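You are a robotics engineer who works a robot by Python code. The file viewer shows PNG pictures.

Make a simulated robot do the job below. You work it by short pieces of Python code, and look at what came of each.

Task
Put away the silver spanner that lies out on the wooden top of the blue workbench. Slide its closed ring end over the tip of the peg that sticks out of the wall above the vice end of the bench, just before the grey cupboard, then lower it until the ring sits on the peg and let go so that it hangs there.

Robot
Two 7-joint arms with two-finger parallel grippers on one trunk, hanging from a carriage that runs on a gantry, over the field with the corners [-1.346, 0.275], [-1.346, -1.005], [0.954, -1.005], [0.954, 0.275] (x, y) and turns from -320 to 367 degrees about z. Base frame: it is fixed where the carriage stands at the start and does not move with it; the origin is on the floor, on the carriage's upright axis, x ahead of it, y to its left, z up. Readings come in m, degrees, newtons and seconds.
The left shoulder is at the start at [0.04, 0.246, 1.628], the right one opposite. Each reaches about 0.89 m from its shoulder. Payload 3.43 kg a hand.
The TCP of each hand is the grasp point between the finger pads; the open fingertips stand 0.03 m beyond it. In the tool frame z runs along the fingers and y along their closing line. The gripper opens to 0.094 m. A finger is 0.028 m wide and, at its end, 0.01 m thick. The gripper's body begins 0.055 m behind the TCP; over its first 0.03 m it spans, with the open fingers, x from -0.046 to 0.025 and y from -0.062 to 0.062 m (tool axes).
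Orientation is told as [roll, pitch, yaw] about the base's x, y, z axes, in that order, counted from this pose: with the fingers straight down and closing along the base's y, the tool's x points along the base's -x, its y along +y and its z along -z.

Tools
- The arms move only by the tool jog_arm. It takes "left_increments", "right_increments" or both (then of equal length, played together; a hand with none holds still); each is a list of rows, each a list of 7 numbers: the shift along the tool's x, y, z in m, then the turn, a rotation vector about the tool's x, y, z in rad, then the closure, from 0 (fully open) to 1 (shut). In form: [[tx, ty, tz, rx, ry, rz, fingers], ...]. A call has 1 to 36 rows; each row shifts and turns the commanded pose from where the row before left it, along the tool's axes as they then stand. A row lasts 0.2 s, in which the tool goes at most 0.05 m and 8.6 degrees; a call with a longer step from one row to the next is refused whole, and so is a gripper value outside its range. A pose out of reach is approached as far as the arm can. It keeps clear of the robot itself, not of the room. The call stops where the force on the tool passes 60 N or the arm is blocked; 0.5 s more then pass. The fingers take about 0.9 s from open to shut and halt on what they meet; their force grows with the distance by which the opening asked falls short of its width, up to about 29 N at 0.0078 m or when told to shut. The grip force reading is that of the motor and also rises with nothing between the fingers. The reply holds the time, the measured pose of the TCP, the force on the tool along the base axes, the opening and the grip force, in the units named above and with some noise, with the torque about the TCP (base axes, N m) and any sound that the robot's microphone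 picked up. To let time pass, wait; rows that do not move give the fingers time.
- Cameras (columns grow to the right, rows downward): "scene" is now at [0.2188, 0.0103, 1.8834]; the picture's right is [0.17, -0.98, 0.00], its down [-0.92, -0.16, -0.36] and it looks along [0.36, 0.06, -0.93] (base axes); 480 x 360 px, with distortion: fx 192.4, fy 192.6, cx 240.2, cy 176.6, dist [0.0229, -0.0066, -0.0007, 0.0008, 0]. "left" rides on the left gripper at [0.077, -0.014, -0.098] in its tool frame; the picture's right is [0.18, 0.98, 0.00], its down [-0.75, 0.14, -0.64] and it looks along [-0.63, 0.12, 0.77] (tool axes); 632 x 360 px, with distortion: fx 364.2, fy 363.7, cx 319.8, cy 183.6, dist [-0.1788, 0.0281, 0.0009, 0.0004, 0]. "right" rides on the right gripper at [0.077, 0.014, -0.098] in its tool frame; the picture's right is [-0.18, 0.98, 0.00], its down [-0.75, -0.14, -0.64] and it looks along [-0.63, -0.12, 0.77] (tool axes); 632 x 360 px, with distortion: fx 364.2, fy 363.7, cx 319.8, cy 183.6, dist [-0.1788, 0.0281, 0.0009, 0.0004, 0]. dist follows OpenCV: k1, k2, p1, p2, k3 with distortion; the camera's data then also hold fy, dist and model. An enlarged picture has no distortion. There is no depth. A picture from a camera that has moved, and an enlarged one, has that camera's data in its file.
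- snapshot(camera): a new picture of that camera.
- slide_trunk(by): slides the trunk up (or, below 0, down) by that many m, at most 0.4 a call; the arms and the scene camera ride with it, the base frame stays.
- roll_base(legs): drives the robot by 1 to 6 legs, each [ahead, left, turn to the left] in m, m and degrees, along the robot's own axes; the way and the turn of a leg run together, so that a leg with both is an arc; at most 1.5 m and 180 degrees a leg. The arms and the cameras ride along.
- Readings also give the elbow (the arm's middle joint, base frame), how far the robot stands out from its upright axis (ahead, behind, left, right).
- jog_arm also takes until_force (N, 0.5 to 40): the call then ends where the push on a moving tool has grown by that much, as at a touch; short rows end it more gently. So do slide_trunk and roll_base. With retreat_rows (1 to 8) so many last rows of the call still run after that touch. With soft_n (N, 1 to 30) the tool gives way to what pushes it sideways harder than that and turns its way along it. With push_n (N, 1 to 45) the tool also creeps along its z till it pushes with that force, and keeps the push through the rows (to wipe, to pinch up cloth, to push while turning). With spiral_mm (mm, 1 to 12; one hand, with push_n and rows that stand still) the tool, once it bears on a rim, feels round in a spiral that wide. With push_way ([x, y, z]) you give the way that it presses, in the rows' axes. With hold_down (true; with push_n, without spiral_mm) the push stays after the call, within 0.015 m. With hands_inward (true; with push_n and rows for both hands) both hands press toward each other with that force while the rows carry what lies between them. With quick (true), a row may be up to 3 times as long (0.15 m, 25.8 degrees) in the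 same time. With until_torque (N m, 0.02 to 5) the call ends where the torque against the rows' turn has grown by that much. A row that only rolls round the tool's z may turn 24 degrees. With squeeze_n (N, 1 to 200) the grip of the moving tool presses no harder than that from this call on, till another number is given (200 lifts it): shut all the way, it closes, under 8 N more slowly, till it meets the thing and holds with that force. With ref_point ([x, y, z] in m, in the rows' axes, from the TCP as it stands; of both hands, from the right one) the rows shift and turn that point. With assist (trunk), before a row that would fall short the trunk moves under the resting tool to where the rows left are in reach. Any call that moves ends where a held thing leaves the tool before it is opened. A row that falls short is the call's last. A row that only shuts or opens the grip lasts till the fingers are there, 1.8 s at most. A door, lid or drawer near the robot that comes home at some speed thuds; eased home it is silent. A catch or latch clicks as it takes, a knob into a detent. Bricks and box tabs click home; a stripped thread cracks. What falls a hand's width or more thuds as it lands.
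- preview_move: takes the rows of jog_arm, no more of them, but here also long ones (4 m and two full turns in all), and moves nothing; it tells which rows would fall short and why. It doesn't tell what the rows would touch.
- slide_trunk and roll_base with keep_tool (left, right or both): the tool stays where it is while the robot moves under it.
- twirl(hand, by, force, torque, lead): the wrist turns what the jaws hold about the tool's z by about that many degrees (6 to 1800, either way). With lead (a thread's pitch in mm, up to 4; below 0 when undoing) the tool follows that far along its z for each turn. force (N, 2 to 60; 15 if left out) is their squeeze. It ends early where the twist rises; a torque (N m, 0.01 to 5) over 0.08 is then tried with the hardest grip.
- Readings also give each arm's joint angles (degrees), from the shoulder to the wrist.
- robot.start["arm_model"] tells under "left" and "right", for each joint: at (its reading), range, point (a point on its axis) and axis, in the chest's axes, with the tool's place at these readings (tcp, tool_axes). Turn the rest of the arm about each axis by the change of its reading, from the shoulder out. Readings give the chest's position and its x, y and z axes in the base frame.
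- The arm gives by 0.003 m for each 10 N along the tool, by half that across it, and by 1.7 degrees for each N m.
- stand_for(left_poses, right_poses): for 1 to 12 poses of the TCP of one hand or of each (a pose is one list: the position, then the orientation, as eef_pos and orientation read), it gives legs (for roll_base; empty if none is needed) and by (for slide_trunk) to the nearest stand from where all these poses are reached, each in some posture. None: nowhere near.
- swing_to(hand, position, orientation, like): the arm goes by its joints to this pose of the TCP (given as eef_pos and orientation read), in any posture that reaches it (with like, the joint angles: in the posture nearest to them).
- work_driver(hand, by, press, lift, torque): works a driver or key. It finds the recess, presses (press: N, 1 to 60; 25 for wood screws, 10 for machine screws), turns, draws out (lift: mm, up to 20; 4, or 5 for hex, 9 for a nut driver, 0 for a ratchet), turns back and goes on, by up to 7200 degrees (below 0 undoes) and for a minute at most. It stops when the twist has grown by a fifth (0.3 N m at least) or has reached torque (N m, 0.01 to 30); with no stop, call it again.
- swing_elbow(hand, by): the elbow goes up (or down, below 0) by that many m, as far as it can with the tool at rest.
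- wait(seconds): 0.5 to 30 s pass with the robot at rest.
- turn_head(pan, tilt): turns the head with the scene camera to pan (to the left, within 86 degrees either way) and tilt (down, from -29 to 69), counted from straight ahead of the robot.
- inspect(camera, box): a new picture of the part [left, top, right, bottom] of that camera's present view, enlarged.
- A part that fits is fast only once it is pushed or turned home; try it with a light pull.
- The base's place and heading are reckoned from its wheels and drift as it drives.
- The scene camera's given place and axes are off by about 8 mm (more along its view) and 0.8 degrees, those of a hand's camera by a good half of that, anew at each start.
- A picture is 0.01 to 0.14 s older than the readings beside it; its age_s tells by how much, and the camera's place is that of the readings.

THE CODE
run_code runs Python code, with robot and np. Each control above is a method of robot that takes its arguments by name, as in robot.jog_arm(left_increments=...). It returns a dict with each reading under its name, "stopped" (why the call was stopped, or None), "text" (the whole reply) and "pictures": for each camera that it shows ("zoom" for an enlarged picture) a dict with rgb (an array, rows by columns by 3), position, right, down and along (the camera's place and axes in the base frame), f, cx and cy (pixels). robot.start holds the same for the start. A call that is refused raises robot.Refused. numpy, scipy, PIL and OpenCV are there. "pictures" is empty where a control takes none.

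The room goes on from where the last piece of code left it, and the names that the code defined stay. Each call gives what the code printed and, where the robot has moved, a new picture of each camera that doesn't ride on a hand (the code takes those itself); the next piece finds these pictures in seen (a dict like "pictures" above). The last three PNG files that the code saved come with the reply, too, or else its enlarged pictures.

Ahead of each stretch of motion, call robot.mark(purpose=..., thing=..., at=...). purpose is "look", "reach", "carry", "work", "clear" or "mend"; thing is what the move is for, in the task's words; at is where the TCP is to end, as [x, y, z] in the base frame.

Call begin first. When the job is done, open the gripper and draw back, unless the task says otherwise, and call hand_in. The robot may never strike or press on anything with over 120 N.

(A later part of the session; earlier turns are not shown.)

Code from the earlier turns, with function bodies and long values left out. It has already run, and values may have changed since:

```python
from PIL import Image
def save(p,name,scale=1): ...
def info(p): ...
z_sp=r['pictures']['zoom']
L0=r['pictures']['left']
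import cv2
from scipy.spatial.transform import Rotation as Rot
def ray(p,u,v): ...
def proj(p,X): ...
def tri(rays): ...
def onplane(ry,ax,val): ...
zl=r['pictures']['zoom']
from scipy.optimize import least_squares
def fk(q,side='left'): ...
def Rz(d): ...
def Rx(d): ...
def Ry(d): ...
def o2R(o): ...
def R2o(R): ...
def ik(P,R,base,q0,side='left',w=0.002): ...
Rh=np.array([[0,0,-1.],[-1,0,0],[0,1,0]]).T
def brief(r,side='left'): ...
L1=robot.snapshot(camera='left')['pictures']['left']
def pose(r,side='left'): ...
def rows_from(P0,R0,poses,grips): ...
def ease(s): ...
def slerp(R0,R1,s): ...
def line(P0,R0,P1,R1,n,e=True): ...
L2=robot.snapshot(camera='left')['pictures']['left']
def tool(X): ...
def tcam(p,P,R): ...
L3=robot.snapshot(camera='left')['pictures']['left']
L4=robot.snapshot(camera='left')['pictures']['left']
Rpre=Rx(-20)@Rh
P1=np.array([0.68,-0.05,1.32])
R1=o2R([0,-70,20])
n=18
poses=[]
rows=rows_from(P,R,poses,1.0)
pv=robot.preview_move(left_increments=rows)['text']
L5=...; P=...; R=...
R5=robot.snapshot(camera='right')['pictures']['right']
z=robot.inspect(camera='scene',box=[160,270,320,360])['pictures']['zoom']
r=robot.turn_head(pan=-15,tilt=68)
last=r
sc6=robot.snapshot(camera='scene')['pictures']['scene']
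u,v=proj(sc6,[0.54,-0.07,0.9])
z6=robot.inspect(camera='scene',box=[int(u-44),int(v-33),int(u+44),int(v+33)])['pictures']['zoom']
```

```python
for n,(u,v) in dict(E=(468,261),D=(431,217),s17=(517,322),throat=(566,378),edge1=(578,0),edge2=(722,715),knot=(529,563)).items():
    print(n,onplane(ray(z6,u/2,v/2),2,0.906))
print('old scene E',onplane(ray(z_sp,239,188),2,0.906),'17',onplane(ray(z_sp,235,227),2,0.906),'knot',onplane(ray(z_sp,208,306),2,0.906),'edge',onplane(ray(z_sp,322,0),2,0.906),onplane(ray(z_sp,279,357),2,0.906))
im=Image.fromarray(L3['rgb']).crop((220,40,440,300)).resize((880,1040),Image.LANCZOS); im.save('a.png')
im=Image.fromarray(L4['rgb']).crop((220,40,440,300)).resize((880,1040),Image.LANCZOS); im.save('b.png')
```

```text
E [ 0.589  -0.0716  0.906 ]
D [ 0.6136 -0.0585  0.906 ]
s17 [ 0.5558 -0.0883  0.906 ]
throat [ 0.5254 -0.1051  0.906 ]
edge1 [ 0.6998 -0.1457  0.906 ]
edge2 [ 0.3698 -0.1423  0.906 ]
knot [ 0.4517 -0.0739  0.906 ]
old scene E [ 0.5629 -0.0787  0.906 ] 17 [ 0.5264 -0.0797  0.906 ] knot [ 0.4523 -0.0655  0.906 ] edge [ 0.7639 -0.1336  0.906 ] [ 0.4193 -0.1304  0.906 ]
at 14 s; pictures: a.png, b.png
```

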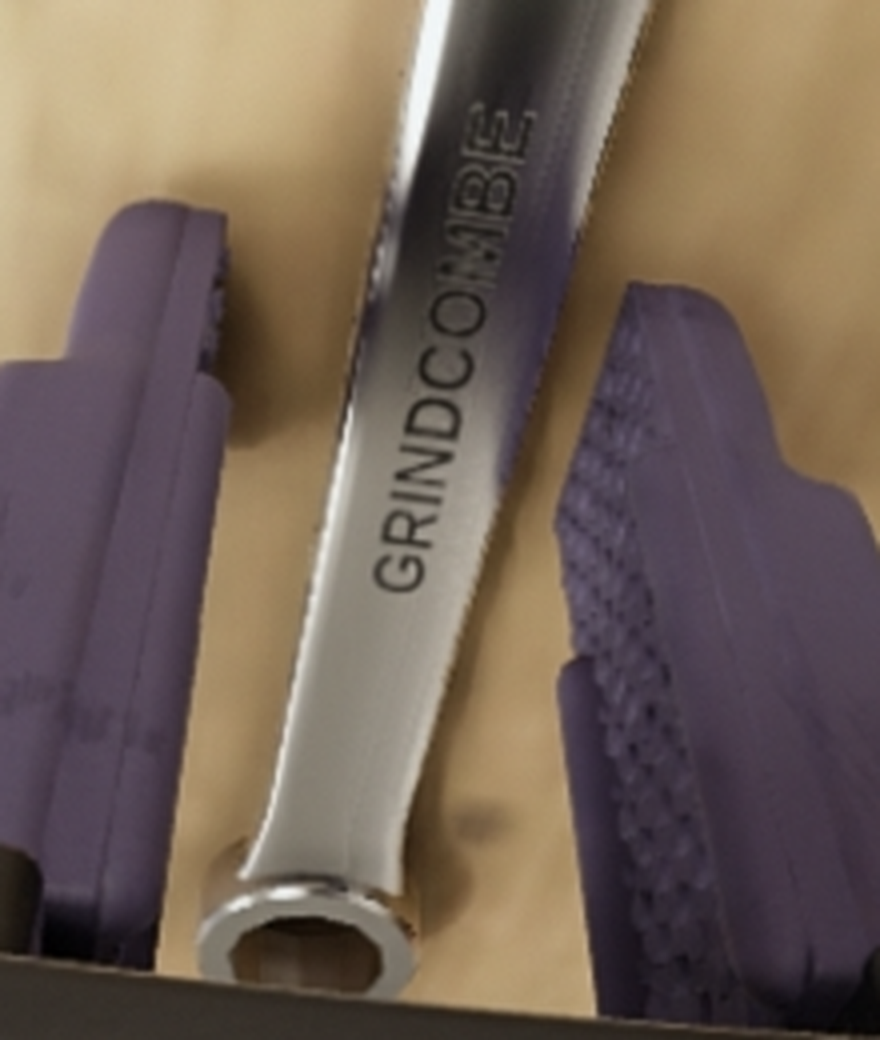

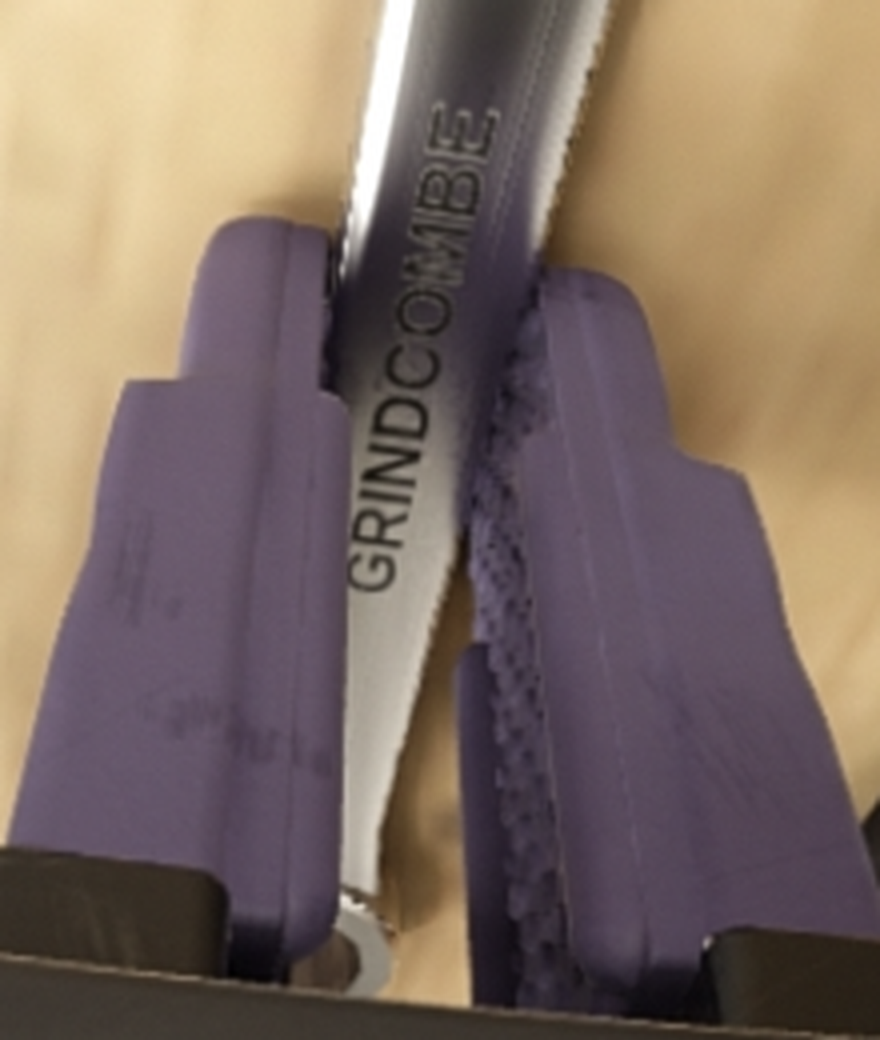

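```python
P,R=pose(last)
Rg=o2R([0,0,28]); Pg=np.array([0.580,-0.058,0.98])
rows=rows_from(P,R,line(P,R,Pg,Rg,9),np.linspace(0.85,0.55,9))
robot.mark(purpose='mend',thing='silver spanner',at=[0.581,-0.056,0.93])
r=robot.jog_arm(left_increments=rows); last=r; brief(r); cmd=(Pg,Rg)
L6=robot.snapshot(camera='left')['pictures']['left']; save(L6,'a.png',2)
zl6=robot.inspect(camera='left',box=[250,160,400,290])['pictures']['zoom']; save(zl6,'b.png',2)
```

```text
t 16.4 stopped None
  eef_pos [0.5793, -0.0583, 0.9817]
  orientation [-0.1, -0.1, 27.8]
  wrist_force [0.6, 0.3, 0.0]
  wrist_torque [0.0, 0.01, 0.01]
  opening 0.0422
  grasp_force 0.0
  joint angles [4.7, -3.7, -11.5, 69.7, 10.6, -74.9, 29.3]
  elbow [0.2467, 0.0031, 1.2933]
  base [0.1463, -0.2169, -0.3] [0.148, -0.2173, 1.6284]
at 16 s; pictures: scene, a.png, b.png
```

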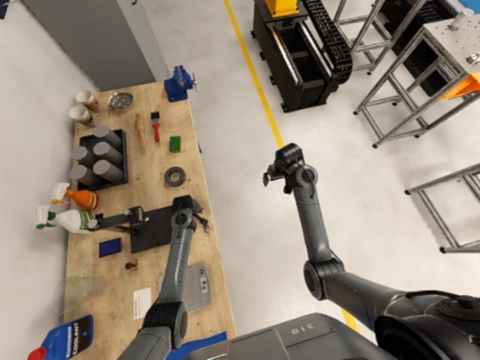

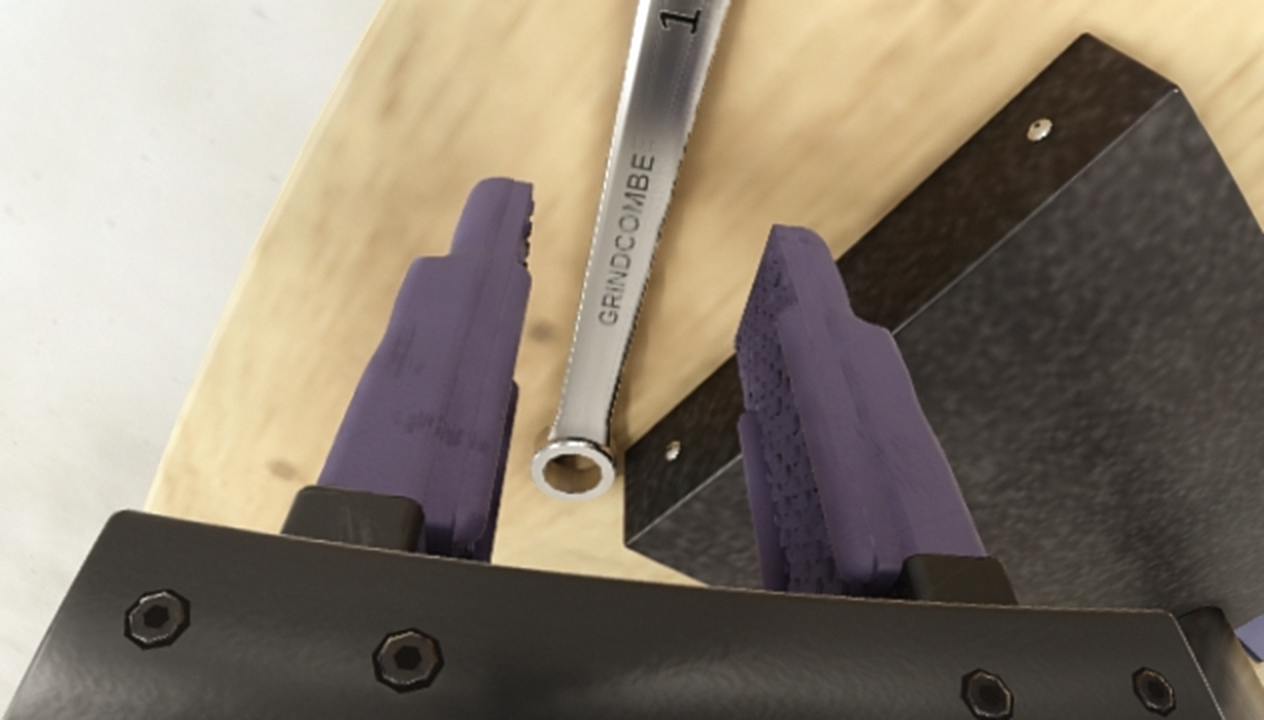

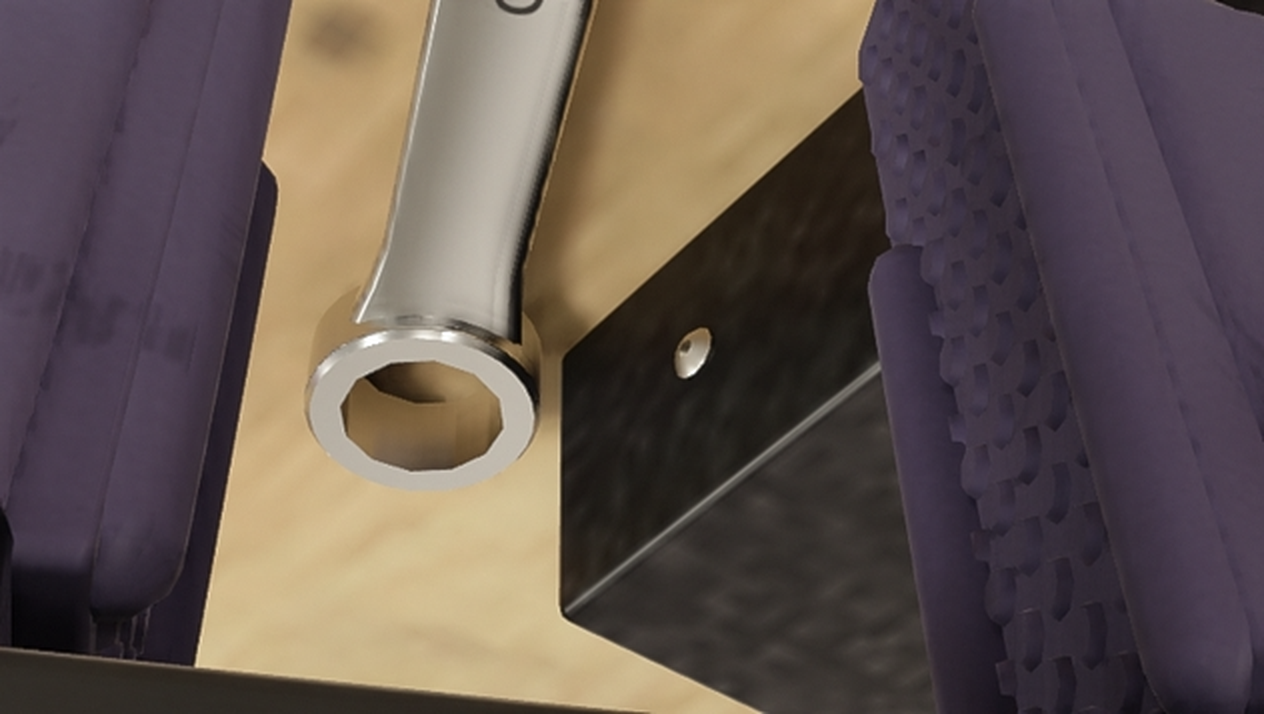

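```python
obs={'kA':(0.9,[(L0,341,458),(L1,673,342),(L5,570,66)]),
'kB':(0.9,[(L0,388,430),(L1,749,304),(L5,668,37)]),
'kC':(0.9,[(L1,738,107),(L2,676,381),(L3,680,491),(L6,541,331)]),
'kD':(0.9,[(L1,622,275),(L6,282,469)]),
'kE':(0.9,[(L1,768,410),(L5,674,153)]),
'pft':(None,[(L0,386,369),(L1,838,202),(L6,627,545)]),
'pfb':(0.9,[(L1,818,172),(L6,626,454)]),
'pnt':(None,[(L0,383,60),(L6,1177,91)]),
'pnb':(0.9,[(L0,403,39),(L6,1086,33)]),
'sn':(None,[(L3,1224,77),(L6,1040,129)]),
'sf':(None,[(L1,837,139),(L6,672,451)]),
'pfl':(None,[(L0,814,425),(L1,1222,292),(L5,1208,155)])}
Tn=dict(L0); P_,R_=pose(robot.start)
Tn=tcam(L0,P_,R_); Tn['position']=np.array([0.077,-0.014,-0.098])
fing=[((0.014,-0.0471,0.03),386,163),((0.014,0.0471,0.03),904,251),((-0.014,-0.0471,0.03),388,290),((-0.014,0.0471,0.03),855,357),
((0.014,-0.0235,0.03),519,181),((0.014,0.0235,0.03),786,227),((-0.014,0.0235,0.03),747,346)]
def corr(p,c):
    q=dict(p); A=np.array([p['right'],p['down'],p['along']]).T
    q['position']=p['position']+A@c[:3]; A=A@Rot.from_rotvec(c[3:6]).as_matrix()
    q['right'],q['down'],q['along']=A.T
    return q
X0=[tri([ray(p,u/2,v/2) for p,u,v in o[1]])[0] for o in obs.values()]
def res(x):
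    c=x[:6]; sh=np.r_[x[6:8],0]; out=[c[:3]/0.008,c[3:]/0.01,x[6:8]/0.003]
    for i,(z,ob) in enumerate(obs.values()):
        X=x[8+3*i:11+3*i]
        for p,u,v in ob: out.append((proj(corr(p,c),X+(sh if p is L0 else 0))-[u/2-.25,v/2-.25])/1.5)
        if z: out.append([(X[2]-z)/0.001])
    for X,u,v in fing: out.append((proj(corr(Tn,c),X)-[u/2-.25,v/2-.25])/2)
    return np.concatenate(out)
s=least_squares(res,np.r_[np.zeros(8),np.ravel(X0)]); cL=s.x[:6]; print(s.x[:8],np.sqrt(np.mean(s.fun**2))); print(s.fun[-14:])
WP=dict(zip(obs,s.x[8:].reshape(-1,3))); print(WP)
C6=corr(L6,cL); P,R=pose(last)
for n,(u,v,z) in dict(E=(643,162,.907),G=(608,318,.907),one=(680,20,.907),ring=(573,471,.910),l1=(614,130,.906),r1=(688,142,.906),l2=(577,330,.906),r2=(632,339,.906)).items():
    X=onplane(ray(C6,u/2,v/2),2,z); print(n,X,tool(X))
Z=corr(zl6,cL)
for u,v in [(343,407),(503,423),(422,360),(422,471),(307,402),(538,420)]:
    X=onplane(ray(Z,u/2,v/2),2,.910); print(X,tool(X))
Z=corr(zl,cL)
for n,(u,v) in dict(E=(585,467),G=(632,668),throat=(497,97),neck=(520,168),l=(358,20),r=(590,70)).items(): print(n,onplane(ray(Z,u/2,v/2),2,.907))
```

```text
[-0.0024 -0.0021  0.0133  0.011   0.009   0.0016 -0.0007  0.0017] 0.5377020843444485
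[ 0.8219 -0.5683 -0.2699 -0.8588  0.5972  0.9423 -1.0931  1.1801  1.3027
 -0.166  -0.3087 -0.5821 -1.0015 -0.181 ]
{'kA': array([ 0.7893, -0.0497,  0.8997]), 'kB': array([ 0.7529, -0.0118,  0.8999]), 'kC': array([ 0.638 , -0.0491,  0.8996]), 'kD': array([ 0.7463, -0.0894,  0.8997]), 'kE': array([0.8325, 0.0243, 0.9   ]), 'pft': array([0.6631, 0.0009, 0.9366]), 'pfb': array([0.6636, 0.0002, 0.8998]), 'pnt': array([0.4868, 0.0005, 0.9371]), 'pnb': array([ 0.4864, -0.0006,  0.9001]), 'sn': array([ 0.5114, -0.0037,  0.921 ]), 'sf': array([ 0.6384, -0.0023,  0.9186]), 'pfl': array([0.6614, 0.2553, 0.9376])}
E [ 0.5781 -0.0609  0.907 ] [ 0.0023 -0.0016  0.0747]
G [ 0.6188 -0.0402  0.907 ] [-0.0432 -0.0023  0.0748]
one [ 0.5479 -0.0752  0.907 ] [ 0.0358 -0.0002  0.0746]
ring [ 0.6711 -0.0145  0.91  ] [-0.1015 -0.004   0.0719]
l1 [ 0.5764 -0.0707  0.906 ] [ 0.0085 -0.0095  0.0757]
r1 [ 0.5681 -0.0556  0.906 ] [0.0088 0.0077 0.0757]
l2 [ 0.6278 -0.0441  0.906 ] [-0.0495 -0.0099  0.0758]
r2 [ 0.621  -0.0303  0.906 ] [-0.0498  0.0055  0.0758]
[ 0.6766 -0.022   0.91  ] [-0.1029 -0.0132  0.0719]
[ 0.6673 -0.0057  0.91  ] [-0.1023  0.0056  0.0719]
[ 0.6645 -0.0193  0.91  ] [-0.0934 -0.0051  0.0719]
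[ 0.6802 -0.0083  0.91  ] [-0.1124 -0.0027  0.0719]
[ 0.6785 -0.0258  0.91  ] [-0.1028 -0.0174  0.0719]
[ 0.6644 -0.0028  0.91  ] [-0.101   0.0096  0.0719]
E [ 0.5508 -0.0714  0.907 ]
G [ 0.5969 -0.0683  0.907 ]
throat [ 0.4821 -0.0763  0.907 ]
neck [ 0.4938 -0.0743  0.907 ]
l [ 0.4739 -0.0979  0.907 ]
r [ 0.4745 -0.0591  0.907 ]
at 16 s; pictures: none, as the robot has not moved
```

```python
Xg=P+R@np.array([-0.003,-0.0012,0]); Rg=o2R([0,0,26.3]); print(Xg)
robot.mark(purpose='mend',thing='silver spanner',at=[float(Xg[0]),float(Xg[1]),0.93])
poses=line(P,R,np.array([Xg[0],Xg[1],0.936]),Rg,5)
r=robot.jog_arm(left_increments=rows_from(P,R,poses,np.linspace(0.57,0.66,5))); brief(r)
P,R=pose(r)
poses=line(P,R,np.array([Xg[0],Xg[1],0.9335]),Rg,2,e=False)+[(np.array([Xg[0],Xg[1],0.9335-0.0015*i]),Rg) for i in range(1,7)]
r=robot.jog_arm(left_increments=rows_from(P,R,poses,0.66),until_force=4); last=r; brief(r)
L7=robot.snapshot(camera='left')['pictures']['left']; save(L7,'a.png',2)
zl7=robot.inspect(camera='left',box=[240,70,420,190])['pictures']['zoom']; save(zl7,'b.png',2)
```

```text
[ 0.5825 -0.058   0.9817]
t 17.9 stopped None
  eef_pos [0.5832, -0.0573, 0.9359]
  orientation [0.2, 0.1, 26.3]
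  wrist_force [0.3, 0.0, -0.3]
  wrist_torque [-0.01, 0.02, 0.01]
  opening 0.0322
  grasp_force 0.0
  joint angles [9.1, -4.8, -9.4, 56.6, 8.3, -66.3, 28.9]
  elbow [0.2718, -0.005, 1.3]
  base [0.1463, -0.2169, -0.3] [0.148, -0.2173, 1.6284]
t 19.5 stopped stopped in row 6 (left hand): the force on the tool changed by as much as was asked; the commanded pose now lies on the row's line, as far along as the tool got
  eef_pos [0.5829, -0.0576, 0.9304]
  orientation [0.2, 0.1, 26.3]
  wrist_force [-0.9, -0.3, -0.4]
  wrist_torque [-0.01, 0.01, -0.02]
  opening 0.0322
  grasp_force 0.1
  joint angles [9.6, -5.0, -9.1, 54.7, 8.0, -65.0, 29.0]
  elbow [0.2752, -0.0033, 1.3045]
  base [0.1463, -0.2169, -0.3] [0.1481, -0.2173, 1.6283]
at 20 s; pictures: scene, a.png, b.png
```

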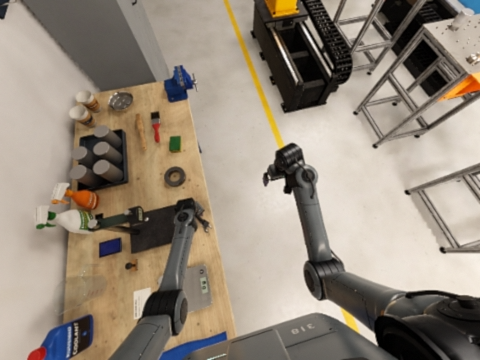

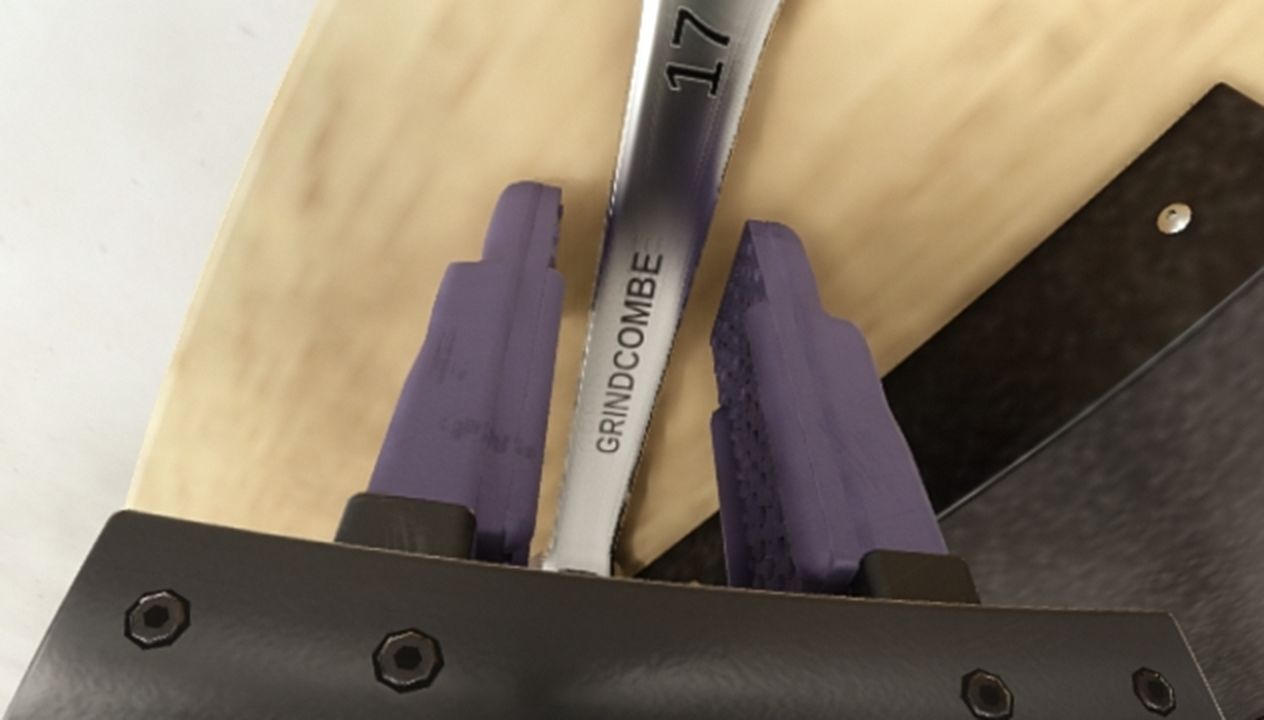

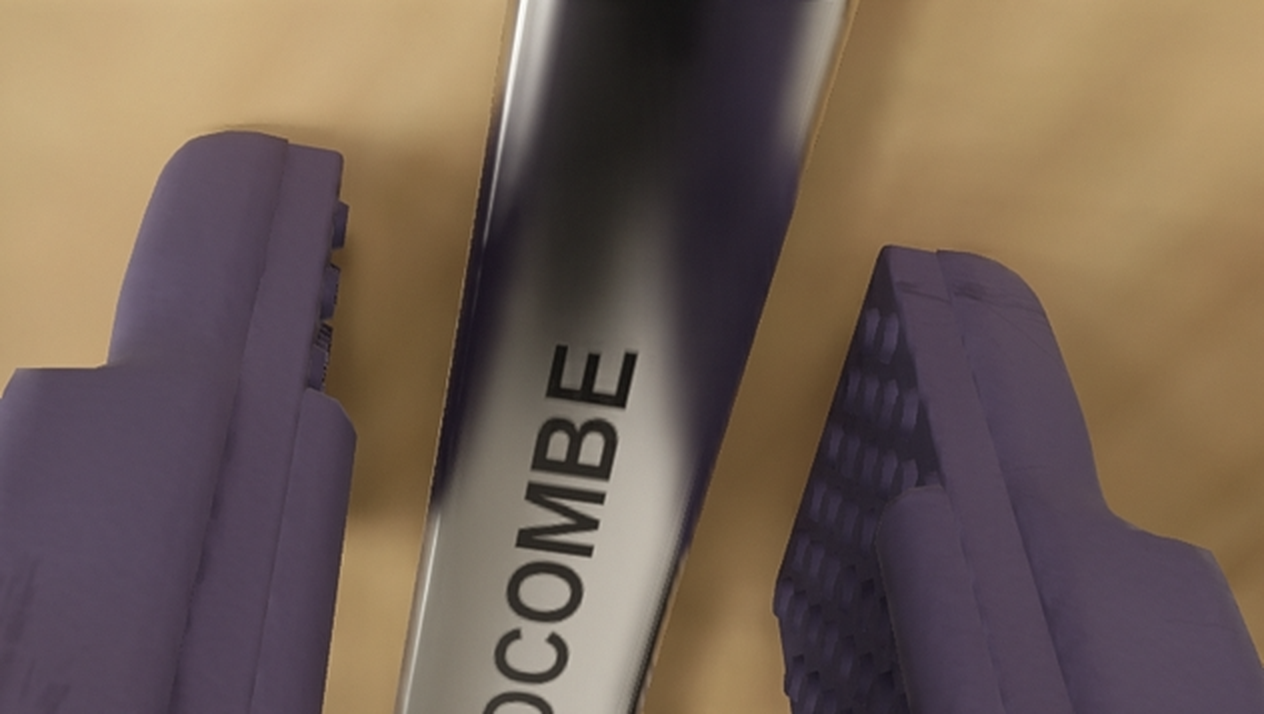

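```python
robot.mark(purpose='mend',thing='silver spanner',at=[0.583,-0.0576,0.945])
r=robot.jog_arm(left_increments=[[0,0,0.0011,0,0,0,0.72],[0,0,0,0,0,0,1.0]]); brief(r)
za=robot.inspect(camera='left',box=[200,0,450,300])['pictures']['zoom']; La=robot.snapshot(camera='left')['pictures']['left']
Pgrip,Rgrip=pose(r)
r=robot.jog_arm(left_increments=[[0,0,-0.004,0,0,0,1.0],[0,0,-0.007,0,0,0,1.0],[0,0,-0.005,0,0,0,1.0]]); last=r; brief(r)
zb=robot.inspect(camera='left',box=[200,0,450,300])['pictures']['zoom']; Lb=robot.snapshot(camera='left')['pictures']['left']
r=robot.wait(seconds=1.5); last=r; brief(r)
zc=robot.inspect(camera='left',box=[200,0,450,300])['pictures']['zoom']; Lc=robot.snapshot(camera='left')['pictures']['left']
Image.fromarray(np.hstack([p['rgb'][:300,240:420] for p in (La,Lb,Lc)])).resize((1620,900),Image.LANCZOS).save('a.png')
```

```text
t 20.2 stopped None
  eef_pos [0.5826, -0.0571, 0.9304]
  orientation [-0.1, 0.4, 26.4]
  wrist_force [-0.5, 1.4, 4.0]
  wrist_torque [0.03, 0.04, -0.05]
  opening 0.0175
  grasp_force 29.1
  joint angles [9.7, -5.0, -8.5, 54.7, 7.5, -65.1, 28.8]
  elbow [0.2752, -0.0033, 1.3045]
  base [0.1463, -0.2169, -0.3] [0.1481, -0.2171, 1.6284]
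t 21.1 stopped None
  eef_pos [0.582, -0.0589, 0.9449]
  orientation [-0.2, 0.4, 26.4]
  wrist_force [0.2, -0.6, -1.7]
  wrist_torque [0.02, 0.0, 0.0]
  opening 0.0171
  grasp_force 29.3
  joint angles [8.1, -4.8, -9.1, 59.3, 8.2, -68.1, 28.5]
  elbow [0.2645, -0.0049, 1.2974]
  base [0.1463, -0.2169, -0.3] [0.148, -0.2173, 1.6284]
t 22.6 stopped None
  eef_pos [0.582, -0.0587, 0.9451]
  orientation [-0.2, 0.4, 26.4]
  wrist_force [-0.3, 0.1, -1.6]
  wrist_torque [-0.03, 0.02, -0.01]
  opening 0.0171
  grasp_force 29.1
  joint angles [8.1, -4.8, -9.1, 59.4, 8.2, -68.2, 28.5]
  elbow [0.2645, -0.0049, 1.2974]
  base [0.1463, -0.2169, -0.3] [0.148, -0.2173, 1.6284]
at 23 s; pictures: scene, a.png
```

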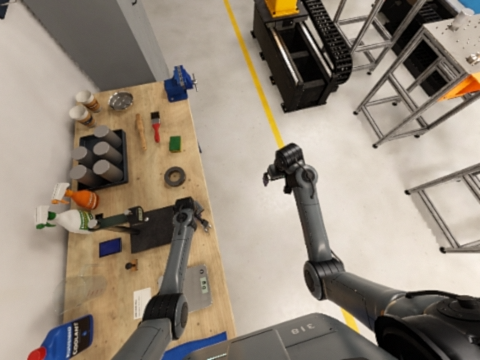

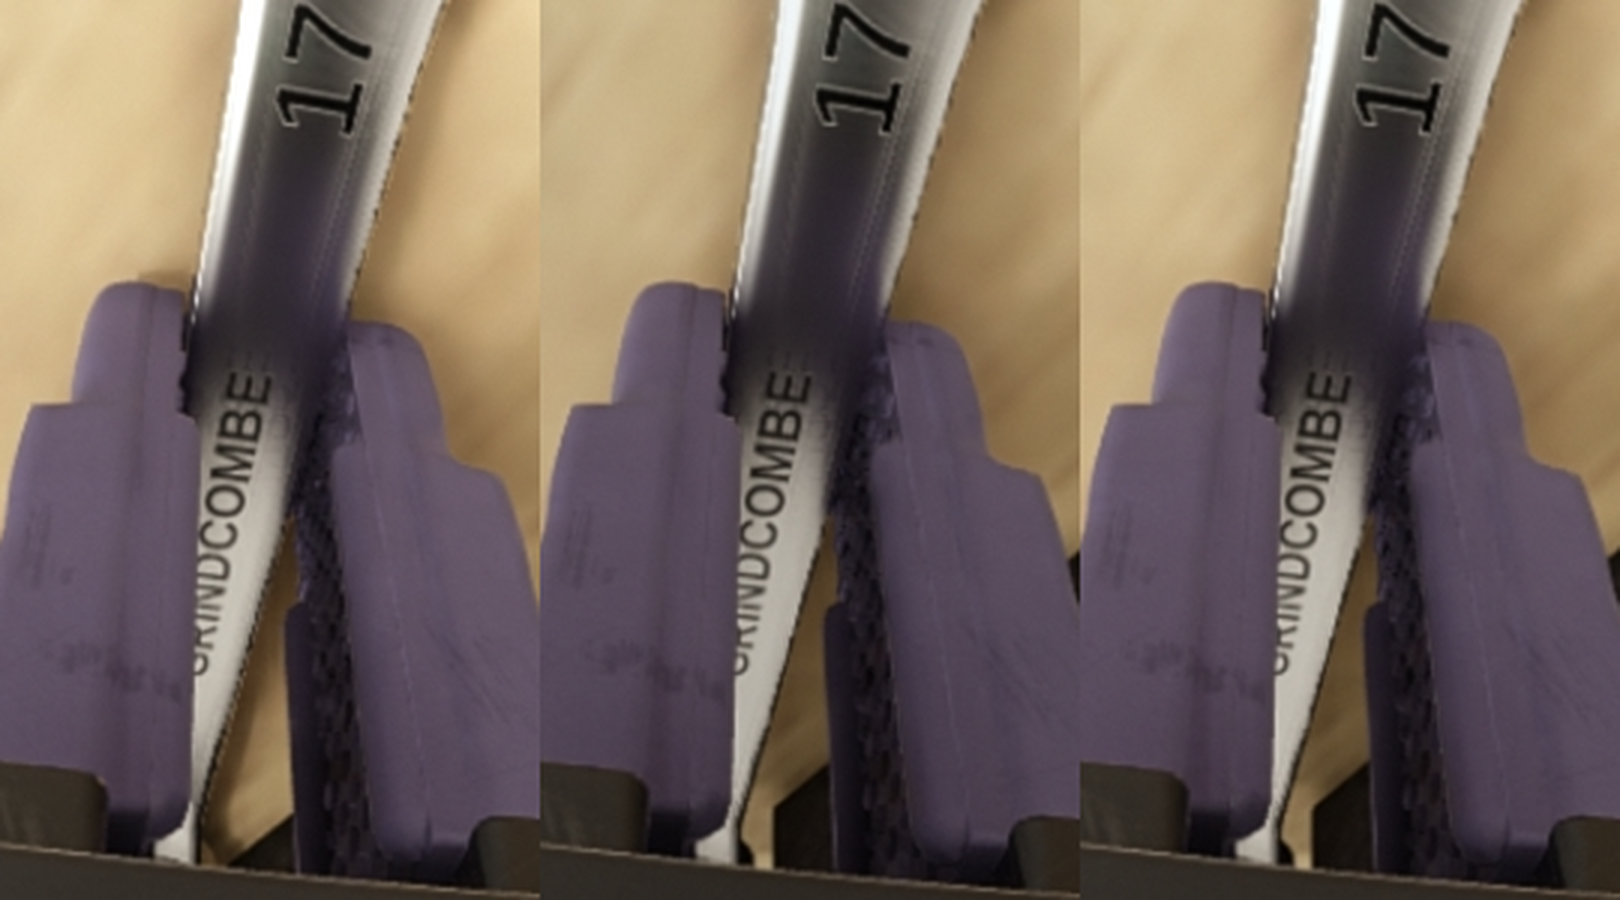

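```python
def shift(a,b,box,m=6):
    l,t,rr,bb=box
    def prep(p):
        g=cv2.cvtColor(np.asarray(p['rgb']).astype('uint8'),cv2.COLOR_RGB2GRAY).astype('float32')
        return g-cv2.GaussianBlur(g,(0,0),3)
    A=cv2.resize(prep(a)[t:bb,l:rr],None,fx=8,fy=8,interpolation=cv2.INTER_CUBIC)
    B=cv2.resize(prep(b)[t-m:bb+m,l-m:rr+m],None,fx=8,fy=8,interpolation=cv2.INTER_CUBIC)
    M=cv2.matchTemplate(B,A,cv2.TM_CCOEFF_NORMED); _,mx,_,loc=cv2.minMaxLoc(M)
    return round(loc[0]/8-m,2),round(loc[1]/8-m,2),round(mx,2)
def creep(p): return [shift(La,p,b) for b in ([330,8,366,48],[314,122,332,160],[306,165,322,200])]
print(creep(Lb)); print(creep(Lc))
Ld=robot.snapshot(camera='left'); print(Ld.get('t'),creep(Ld['pictures']['left']))
```

```text
[(-0.5, -0.38, 0.97), (-0.12, -0.12, 0.99), (0.0, -0.12, 0.99)]
[(-0.5, -0.38, 0.97), (-0.12, -0.25, 0.99), (0.0, -0.12, 0.99)]
None [(-0.5, -0.38, 0.97), (-0.12, -0.25, 0.99), (0.0, -0.12, 0.99)]
at 23 s; pictures: none, as the robot has not moved
```

```python
P,R=pose(last)
P1=np.array([0.70,-0.055,1.31]); R1=o2R([0,-70,26.4])
n=24; poses=[]
for i in range(1,n+1):
    s=ease(i/n); s2=ease((i-1)/(n-1))
    p=P+(P1-P)*np.array([s2,s2,s]); poses.append((p,slerp(R,R1,s2)))
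rows=rows_from(P,R,poses,1.0)
pv=robot.preview_move(left_increments=rows)['text']; print(pv)
if 'every row is in reach' in pv:
    robot.mark(purpose='carry',thing='silver spanner',at=[float(x) for x in P1])
    r=robot.jog_arm(left_increments=rows); last=r; brief(r); print(r['stands out'])
    L8=robot.snapshot(camera='left')['pictures']['left']; save(L8,'a.png',2); print(creep(L8))
    sc=robot.snapshot(camera='scene')['pictures']['scene']
    P,R=pose(last); u,v=proj(sc,P+R@np.array([-0.05,0,0.025])); print(u,v)
    z8=robot.inspect(camera='scene',box=[int(u-40),int(v-30),int(u+40),int(v+30)])['pictures']['zoom']; save(z8,'b.png',2); pose8=(P,R)
```

```text
every row is in reach
t 27.7 stopped None
  eef_pos [0.6989, -0.0563, 1.3095]
  orientation [0.4, -70.0, 26.0]
  wrist_force [-0.1, 0.0, -1.2]
  wrist_torque [0.0, 0.03, -0.02]
  opening 0.0171
  grasp_force 29.2
  joint angles [80.8, 24.0, -132.0, 104.4, 52.3, -102.0, 85.0]
  elbow [0.4972, 0.1444, 1.5571]
  base [0.1463, -0.2169, -0.3] [0.1456, -0.2169, 1.6288]
[0.589, 0.094, 0.441, 0.309]
[(-0.5, -0.62, 0.81), (-0.12, -0.38, 0.97), (0.0, -0.25, 0.95)]
150.99108409521213 149.88187686981615
at 28 s; pictures: scene, a.png, b.png
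```

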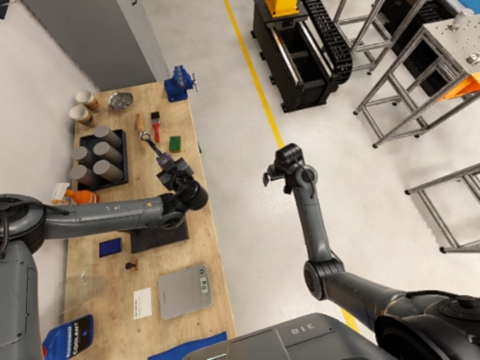

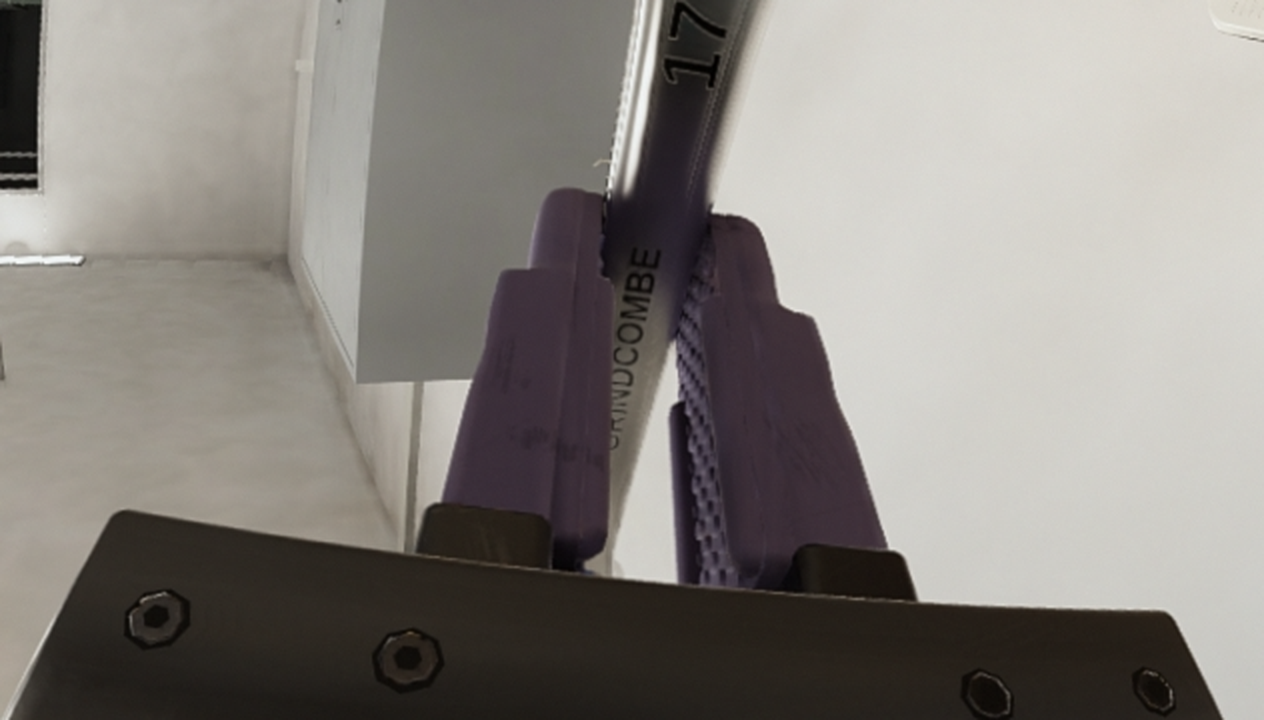

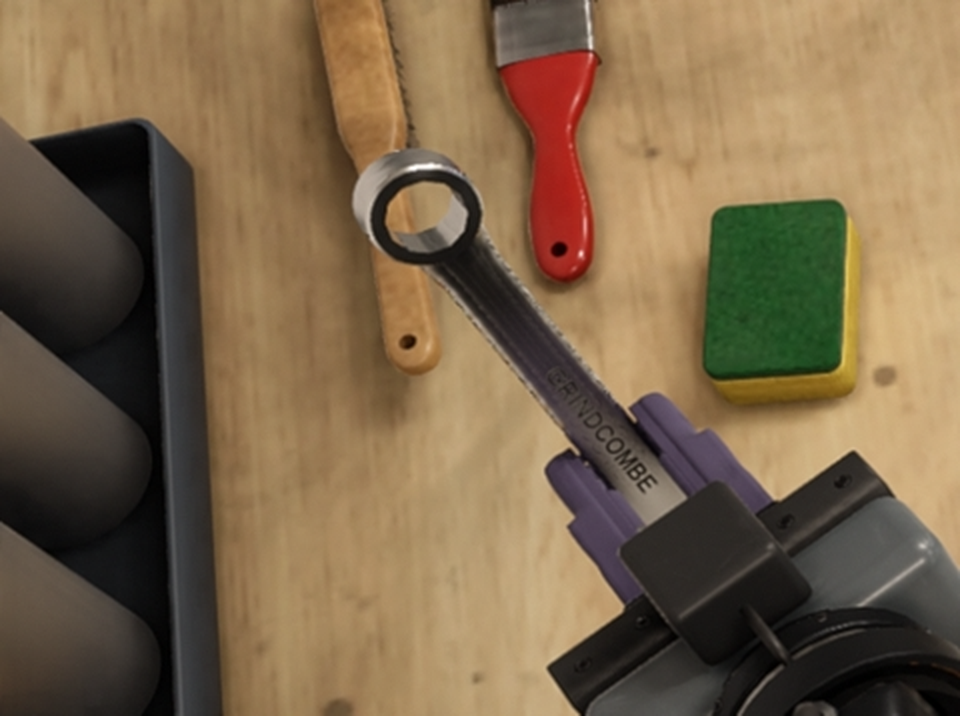

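```python
RING=np.array([-0.0995,0,0.025])
def tcp_for(ring,Rr): return np.array(ring)-Rr@RING
key=[(tcp_for([1.66,0.43,1.38],Rpre),Rpre),(tcp_for([1.66,0.485,1.355],Rpre),Rpre),(tcp_for([1.66,0.525,1.343],Rh),Rh),(tcp_for([1.66,0.44,1.343],Rh),Rh)]
print([k[0] for k in key])
qn=np.array(last['left_joint angles'])
for base in ([0.95,-0.05,-40,1.628],[0.95,-0.08,-45,1.628],[0.95,-0.1,-40,1.55],[0.95,-0.1,-30,1.53],[0.95,-0.15,-40,1.5],[0.95,-0.15,-30,1.48],[0.95,-0.1,-20,1.48],[0.95,-0.2,-40,1.45]):
    q=np.array([20,55,-30,70,30,-100,90.])
    print(base)
    for Pp,Rr in key:
        q,e,pts=ik(Pp,Rr,base,q); print('   ',np.round(q),round(e,4),'elbow',pts[3])
```

```text
[array([1.66  , 0.3725, 1.2951]), array([1.66  , 0.4275, 1.2701]), array([1.66  , 0.5   , 1.2435]), array([1.66  , 0.415 , 1.2435])]
[0.95, -0.05, -40, 1.628]
    [  -5.   63.   -9.   75.   18. -110.  101.] 0.0 elbow [1.3454 0.3307 1.4677]
    [  -5.   61.  -12.   65.   35. -102.   87.] 0.0 elbow [1.3406 0.3282 1.4585]
    [ 15.  54. -41.  29.  41. -87.  90.] 0.0 elbow [1.3683 0.263  1.4264]
    [  21.   55.  -58.   39.   50. -103.   85.] 0.0 elbow [1.3796 0.2549 1.4339]
[0.95, -0.08, -45, 1.628]
    [ -24.   62.    9.   75.   26. -106.   94.] 0.0 elbow [1.3406 0.3036 1.4737]
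    [-19.  59.   5.  63.  45. -96.  76.] 0.0 elbow [1.3392 0.2904 1.4535]
    [  2.  56. -25.  28.  35. -82.  95.] 0.0 elbow [1.3717 0.2348 1.4303]
    [  6.  57. -40.  38.  52. -97.  82.] 0.0 elbow [1.3785 0.2262 1.4308]
[0.95, -0.1, -40, 1.55]
    [ -21.   66.   17.   82.   10. -110.   98.] 0.0 elbow [1.3241 0.3152 1.4166]
    [ -22.   66.   10.   72.   34. -102.   79.] 0.0 elbow [1.3233 0.3146 1.4145]
    [  2.  64. -27.  41.  50. -88.  75.] 0.0 elbow [1.3555 0.2695 1.3882]
    [   1.   71.  -35.   61.   32. -107.   96.] 0.0 elbow [1.3632 0.286  1.4248]
[0.95, -0.1, -30, 1.53]
    [  19.   67.  -23.   77.   10. -112.   96.] 0.0 elbow [1.3248 0.3224 1.4029]
    [  14.   67.  -22.   70.   22. -104.   87.] 0.0 elbow [1.3167 0.3275 1.3988]
    [ 32.  60. -57.  38.  50. -90.  73.] 0.0 elbow [1.3477 0.2771 1.3739]
    [  38.   66.  -68.   58.   26. -108.   98.] 0.0 elbow [1.352  0.2963 1.4081]
[0.95, -0.15, -40, 1.5]
    [ -30.   65.   36.   82.   -3. -107.  100.] 0.0 elbow [1.3084 0.2805 1.376 ]
    [-28.  67.  22.  70.  43. -98.  64.] 0.0 elbow [1.3181 0.2751 1.3779]
    [ -7.  66. -11.  42.  51. -81.  68.] 0.0 elbow [1.3472 0.2394 1.3549]
    [ -14.   75.  -18.   62.   42. -103.   84.] 0.0 elbow [1.3513 0.2584 1.398 ]
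[0.95, -0.15, -30, 1.48]
    [  11.   71.  -10.   77.   10. -109.   89.] 0.0 elbow [1.3124 0.2928 1.3723]
    [   9.   70.  -12.   69.   26. -101.   76.] 0.0 elbow [1.3082 0.2936 1.3665]
    [ 28.  65. -47.  40.  48. -85.  69.] 0.0 elbow [1.3389 0.2536 1.3457]
    [  35.   73.  -62.   61.   29. -104.   91.] 0.0 elbow [1.338  0.2748 1.3844]
[0.95, -0.1, -20, 1.48]
    [  51.   59.  -51.   71.    8. -114.   93.] 0.0 elbow [1.3216 0.3219 1.3721]
    [  47.   60.  -50.   66.   17. -106.   86.] 0.0 elbow [1.3112 0.3316 1.3673]
    [ 53.  51. -76.  34.  51. -91.  67.] 0.0 elbow [1.337  0.281  1.3431]
    [  60.   57.  -84.   57.   16. -108.   99.] 0.0 elbow [1.3356 0.3062 1.3768]
[0.95, -0.2, -40, 1.45]
    [ -34.   65.   51.   79.  -19. -103.  104.] 0.0 elbow [1.3041 0.2388 1.3389]
    [-27.  67.  30.  64.  51. -92.  48.] 0.0 elbow [1.3217 0.225  1.3332]
    [-10.  67.   4.  38.  49. -72.  62.] 0.0 elbow [1.347  0.1969 1.3169]
    [-24.  75.  -3.  58.  54. -96.  67.] 0.0 elbow [1.3424 0.2185 1.3551]
at 28 s; pictures: none, as the robot has not moved
```

```python
robot.mark(purpose='carry',thing='silver spanner',at=[1.465,-0.31,1.31])
r=robot.roll_base(legs=[[0.45,0,0],[0.276,0.278,-42]]); last=r; brief(r); print(r['chest axes'])
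if r['stopped'] is None:
    robot.mark(purpose='look',thing='peg in the wall',at=r['left_eef_pos'])
    r=robot.turn_head(pan=80,tilt=38); last=r
L9=robot.snapshot(camera='left')['pictures']['left']; print(creep(L9))
sc9=robot.snapshot(camera='scene')['pictures']['scene']; save(sc9,'a.png',3)
u,v=proj(sc9,[1.70,0.53,1.36]); print(u,v)
z_pg3=robot.inspect(camera='scene',box=[int(u-32),int(v-24),int(u+32),int(v+24)])['pictures']['zoom']; save(z_pg3,'b.png',2); print(info(z_pg3))
P,R=pose(last); pose9=(P,R); u,v=proj(sc9,P+R@np.array([-0.06,0,0.025])); print(u,v)
z9=robot.inspect(camera='scene',box=[int(u-40),int(v-30),min(480,int(u+40)),min(360,int(v+30))])['pictures']['zoom']; save(z9,'c.png',2)
```

```text
t 32.6 stopped None
  eef_pos [1.4633, -0.289, 1.31]
  orientation [0.4, -70.0, -14.7]
  wrist_force [-0.4, -0.1, -2.4]
  wrist_torque [0.05, 0.01, 0.02]
  opening 0.0171
  grasp_force 29.4
  joint angles [80.8, 24.0, -132.0, 104.3, 52.4, -102.0, 84.9]
  elbow [1.441, -0.0024, 1.5571]
  base [0.9422, -0.0502, -40.7] [0.9399, -0.0495, 1.6284]
[[0.7572, -0.6532, 0.0], [0.6532, 0.7572, 0.0], [0.0, 0.0, 1.0]]
[(-0.38, -0.62, 0.92), (0.0, -0.38, 0.97), (0.0, -0.38, 0.9)]
215.94062403579355 163.97898050016357
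{'position': array([ 1.1349, -0.0941,  1.9265]), 'right': array([ 0.6318, -0.7751, -0.0001]), 'down': array([-0.4771, -0.3888, -0.7881]), 'along': array([ 0.6109,  0.498 , -0.6155]), 'f': 1439.8, 'cx': 428.3, 'cy': 280.6, 'age_s': 0.025}
403.3858732655532 321.61541423380083
at 35 s; pictures: scene, a.png, b.png, c.png
```

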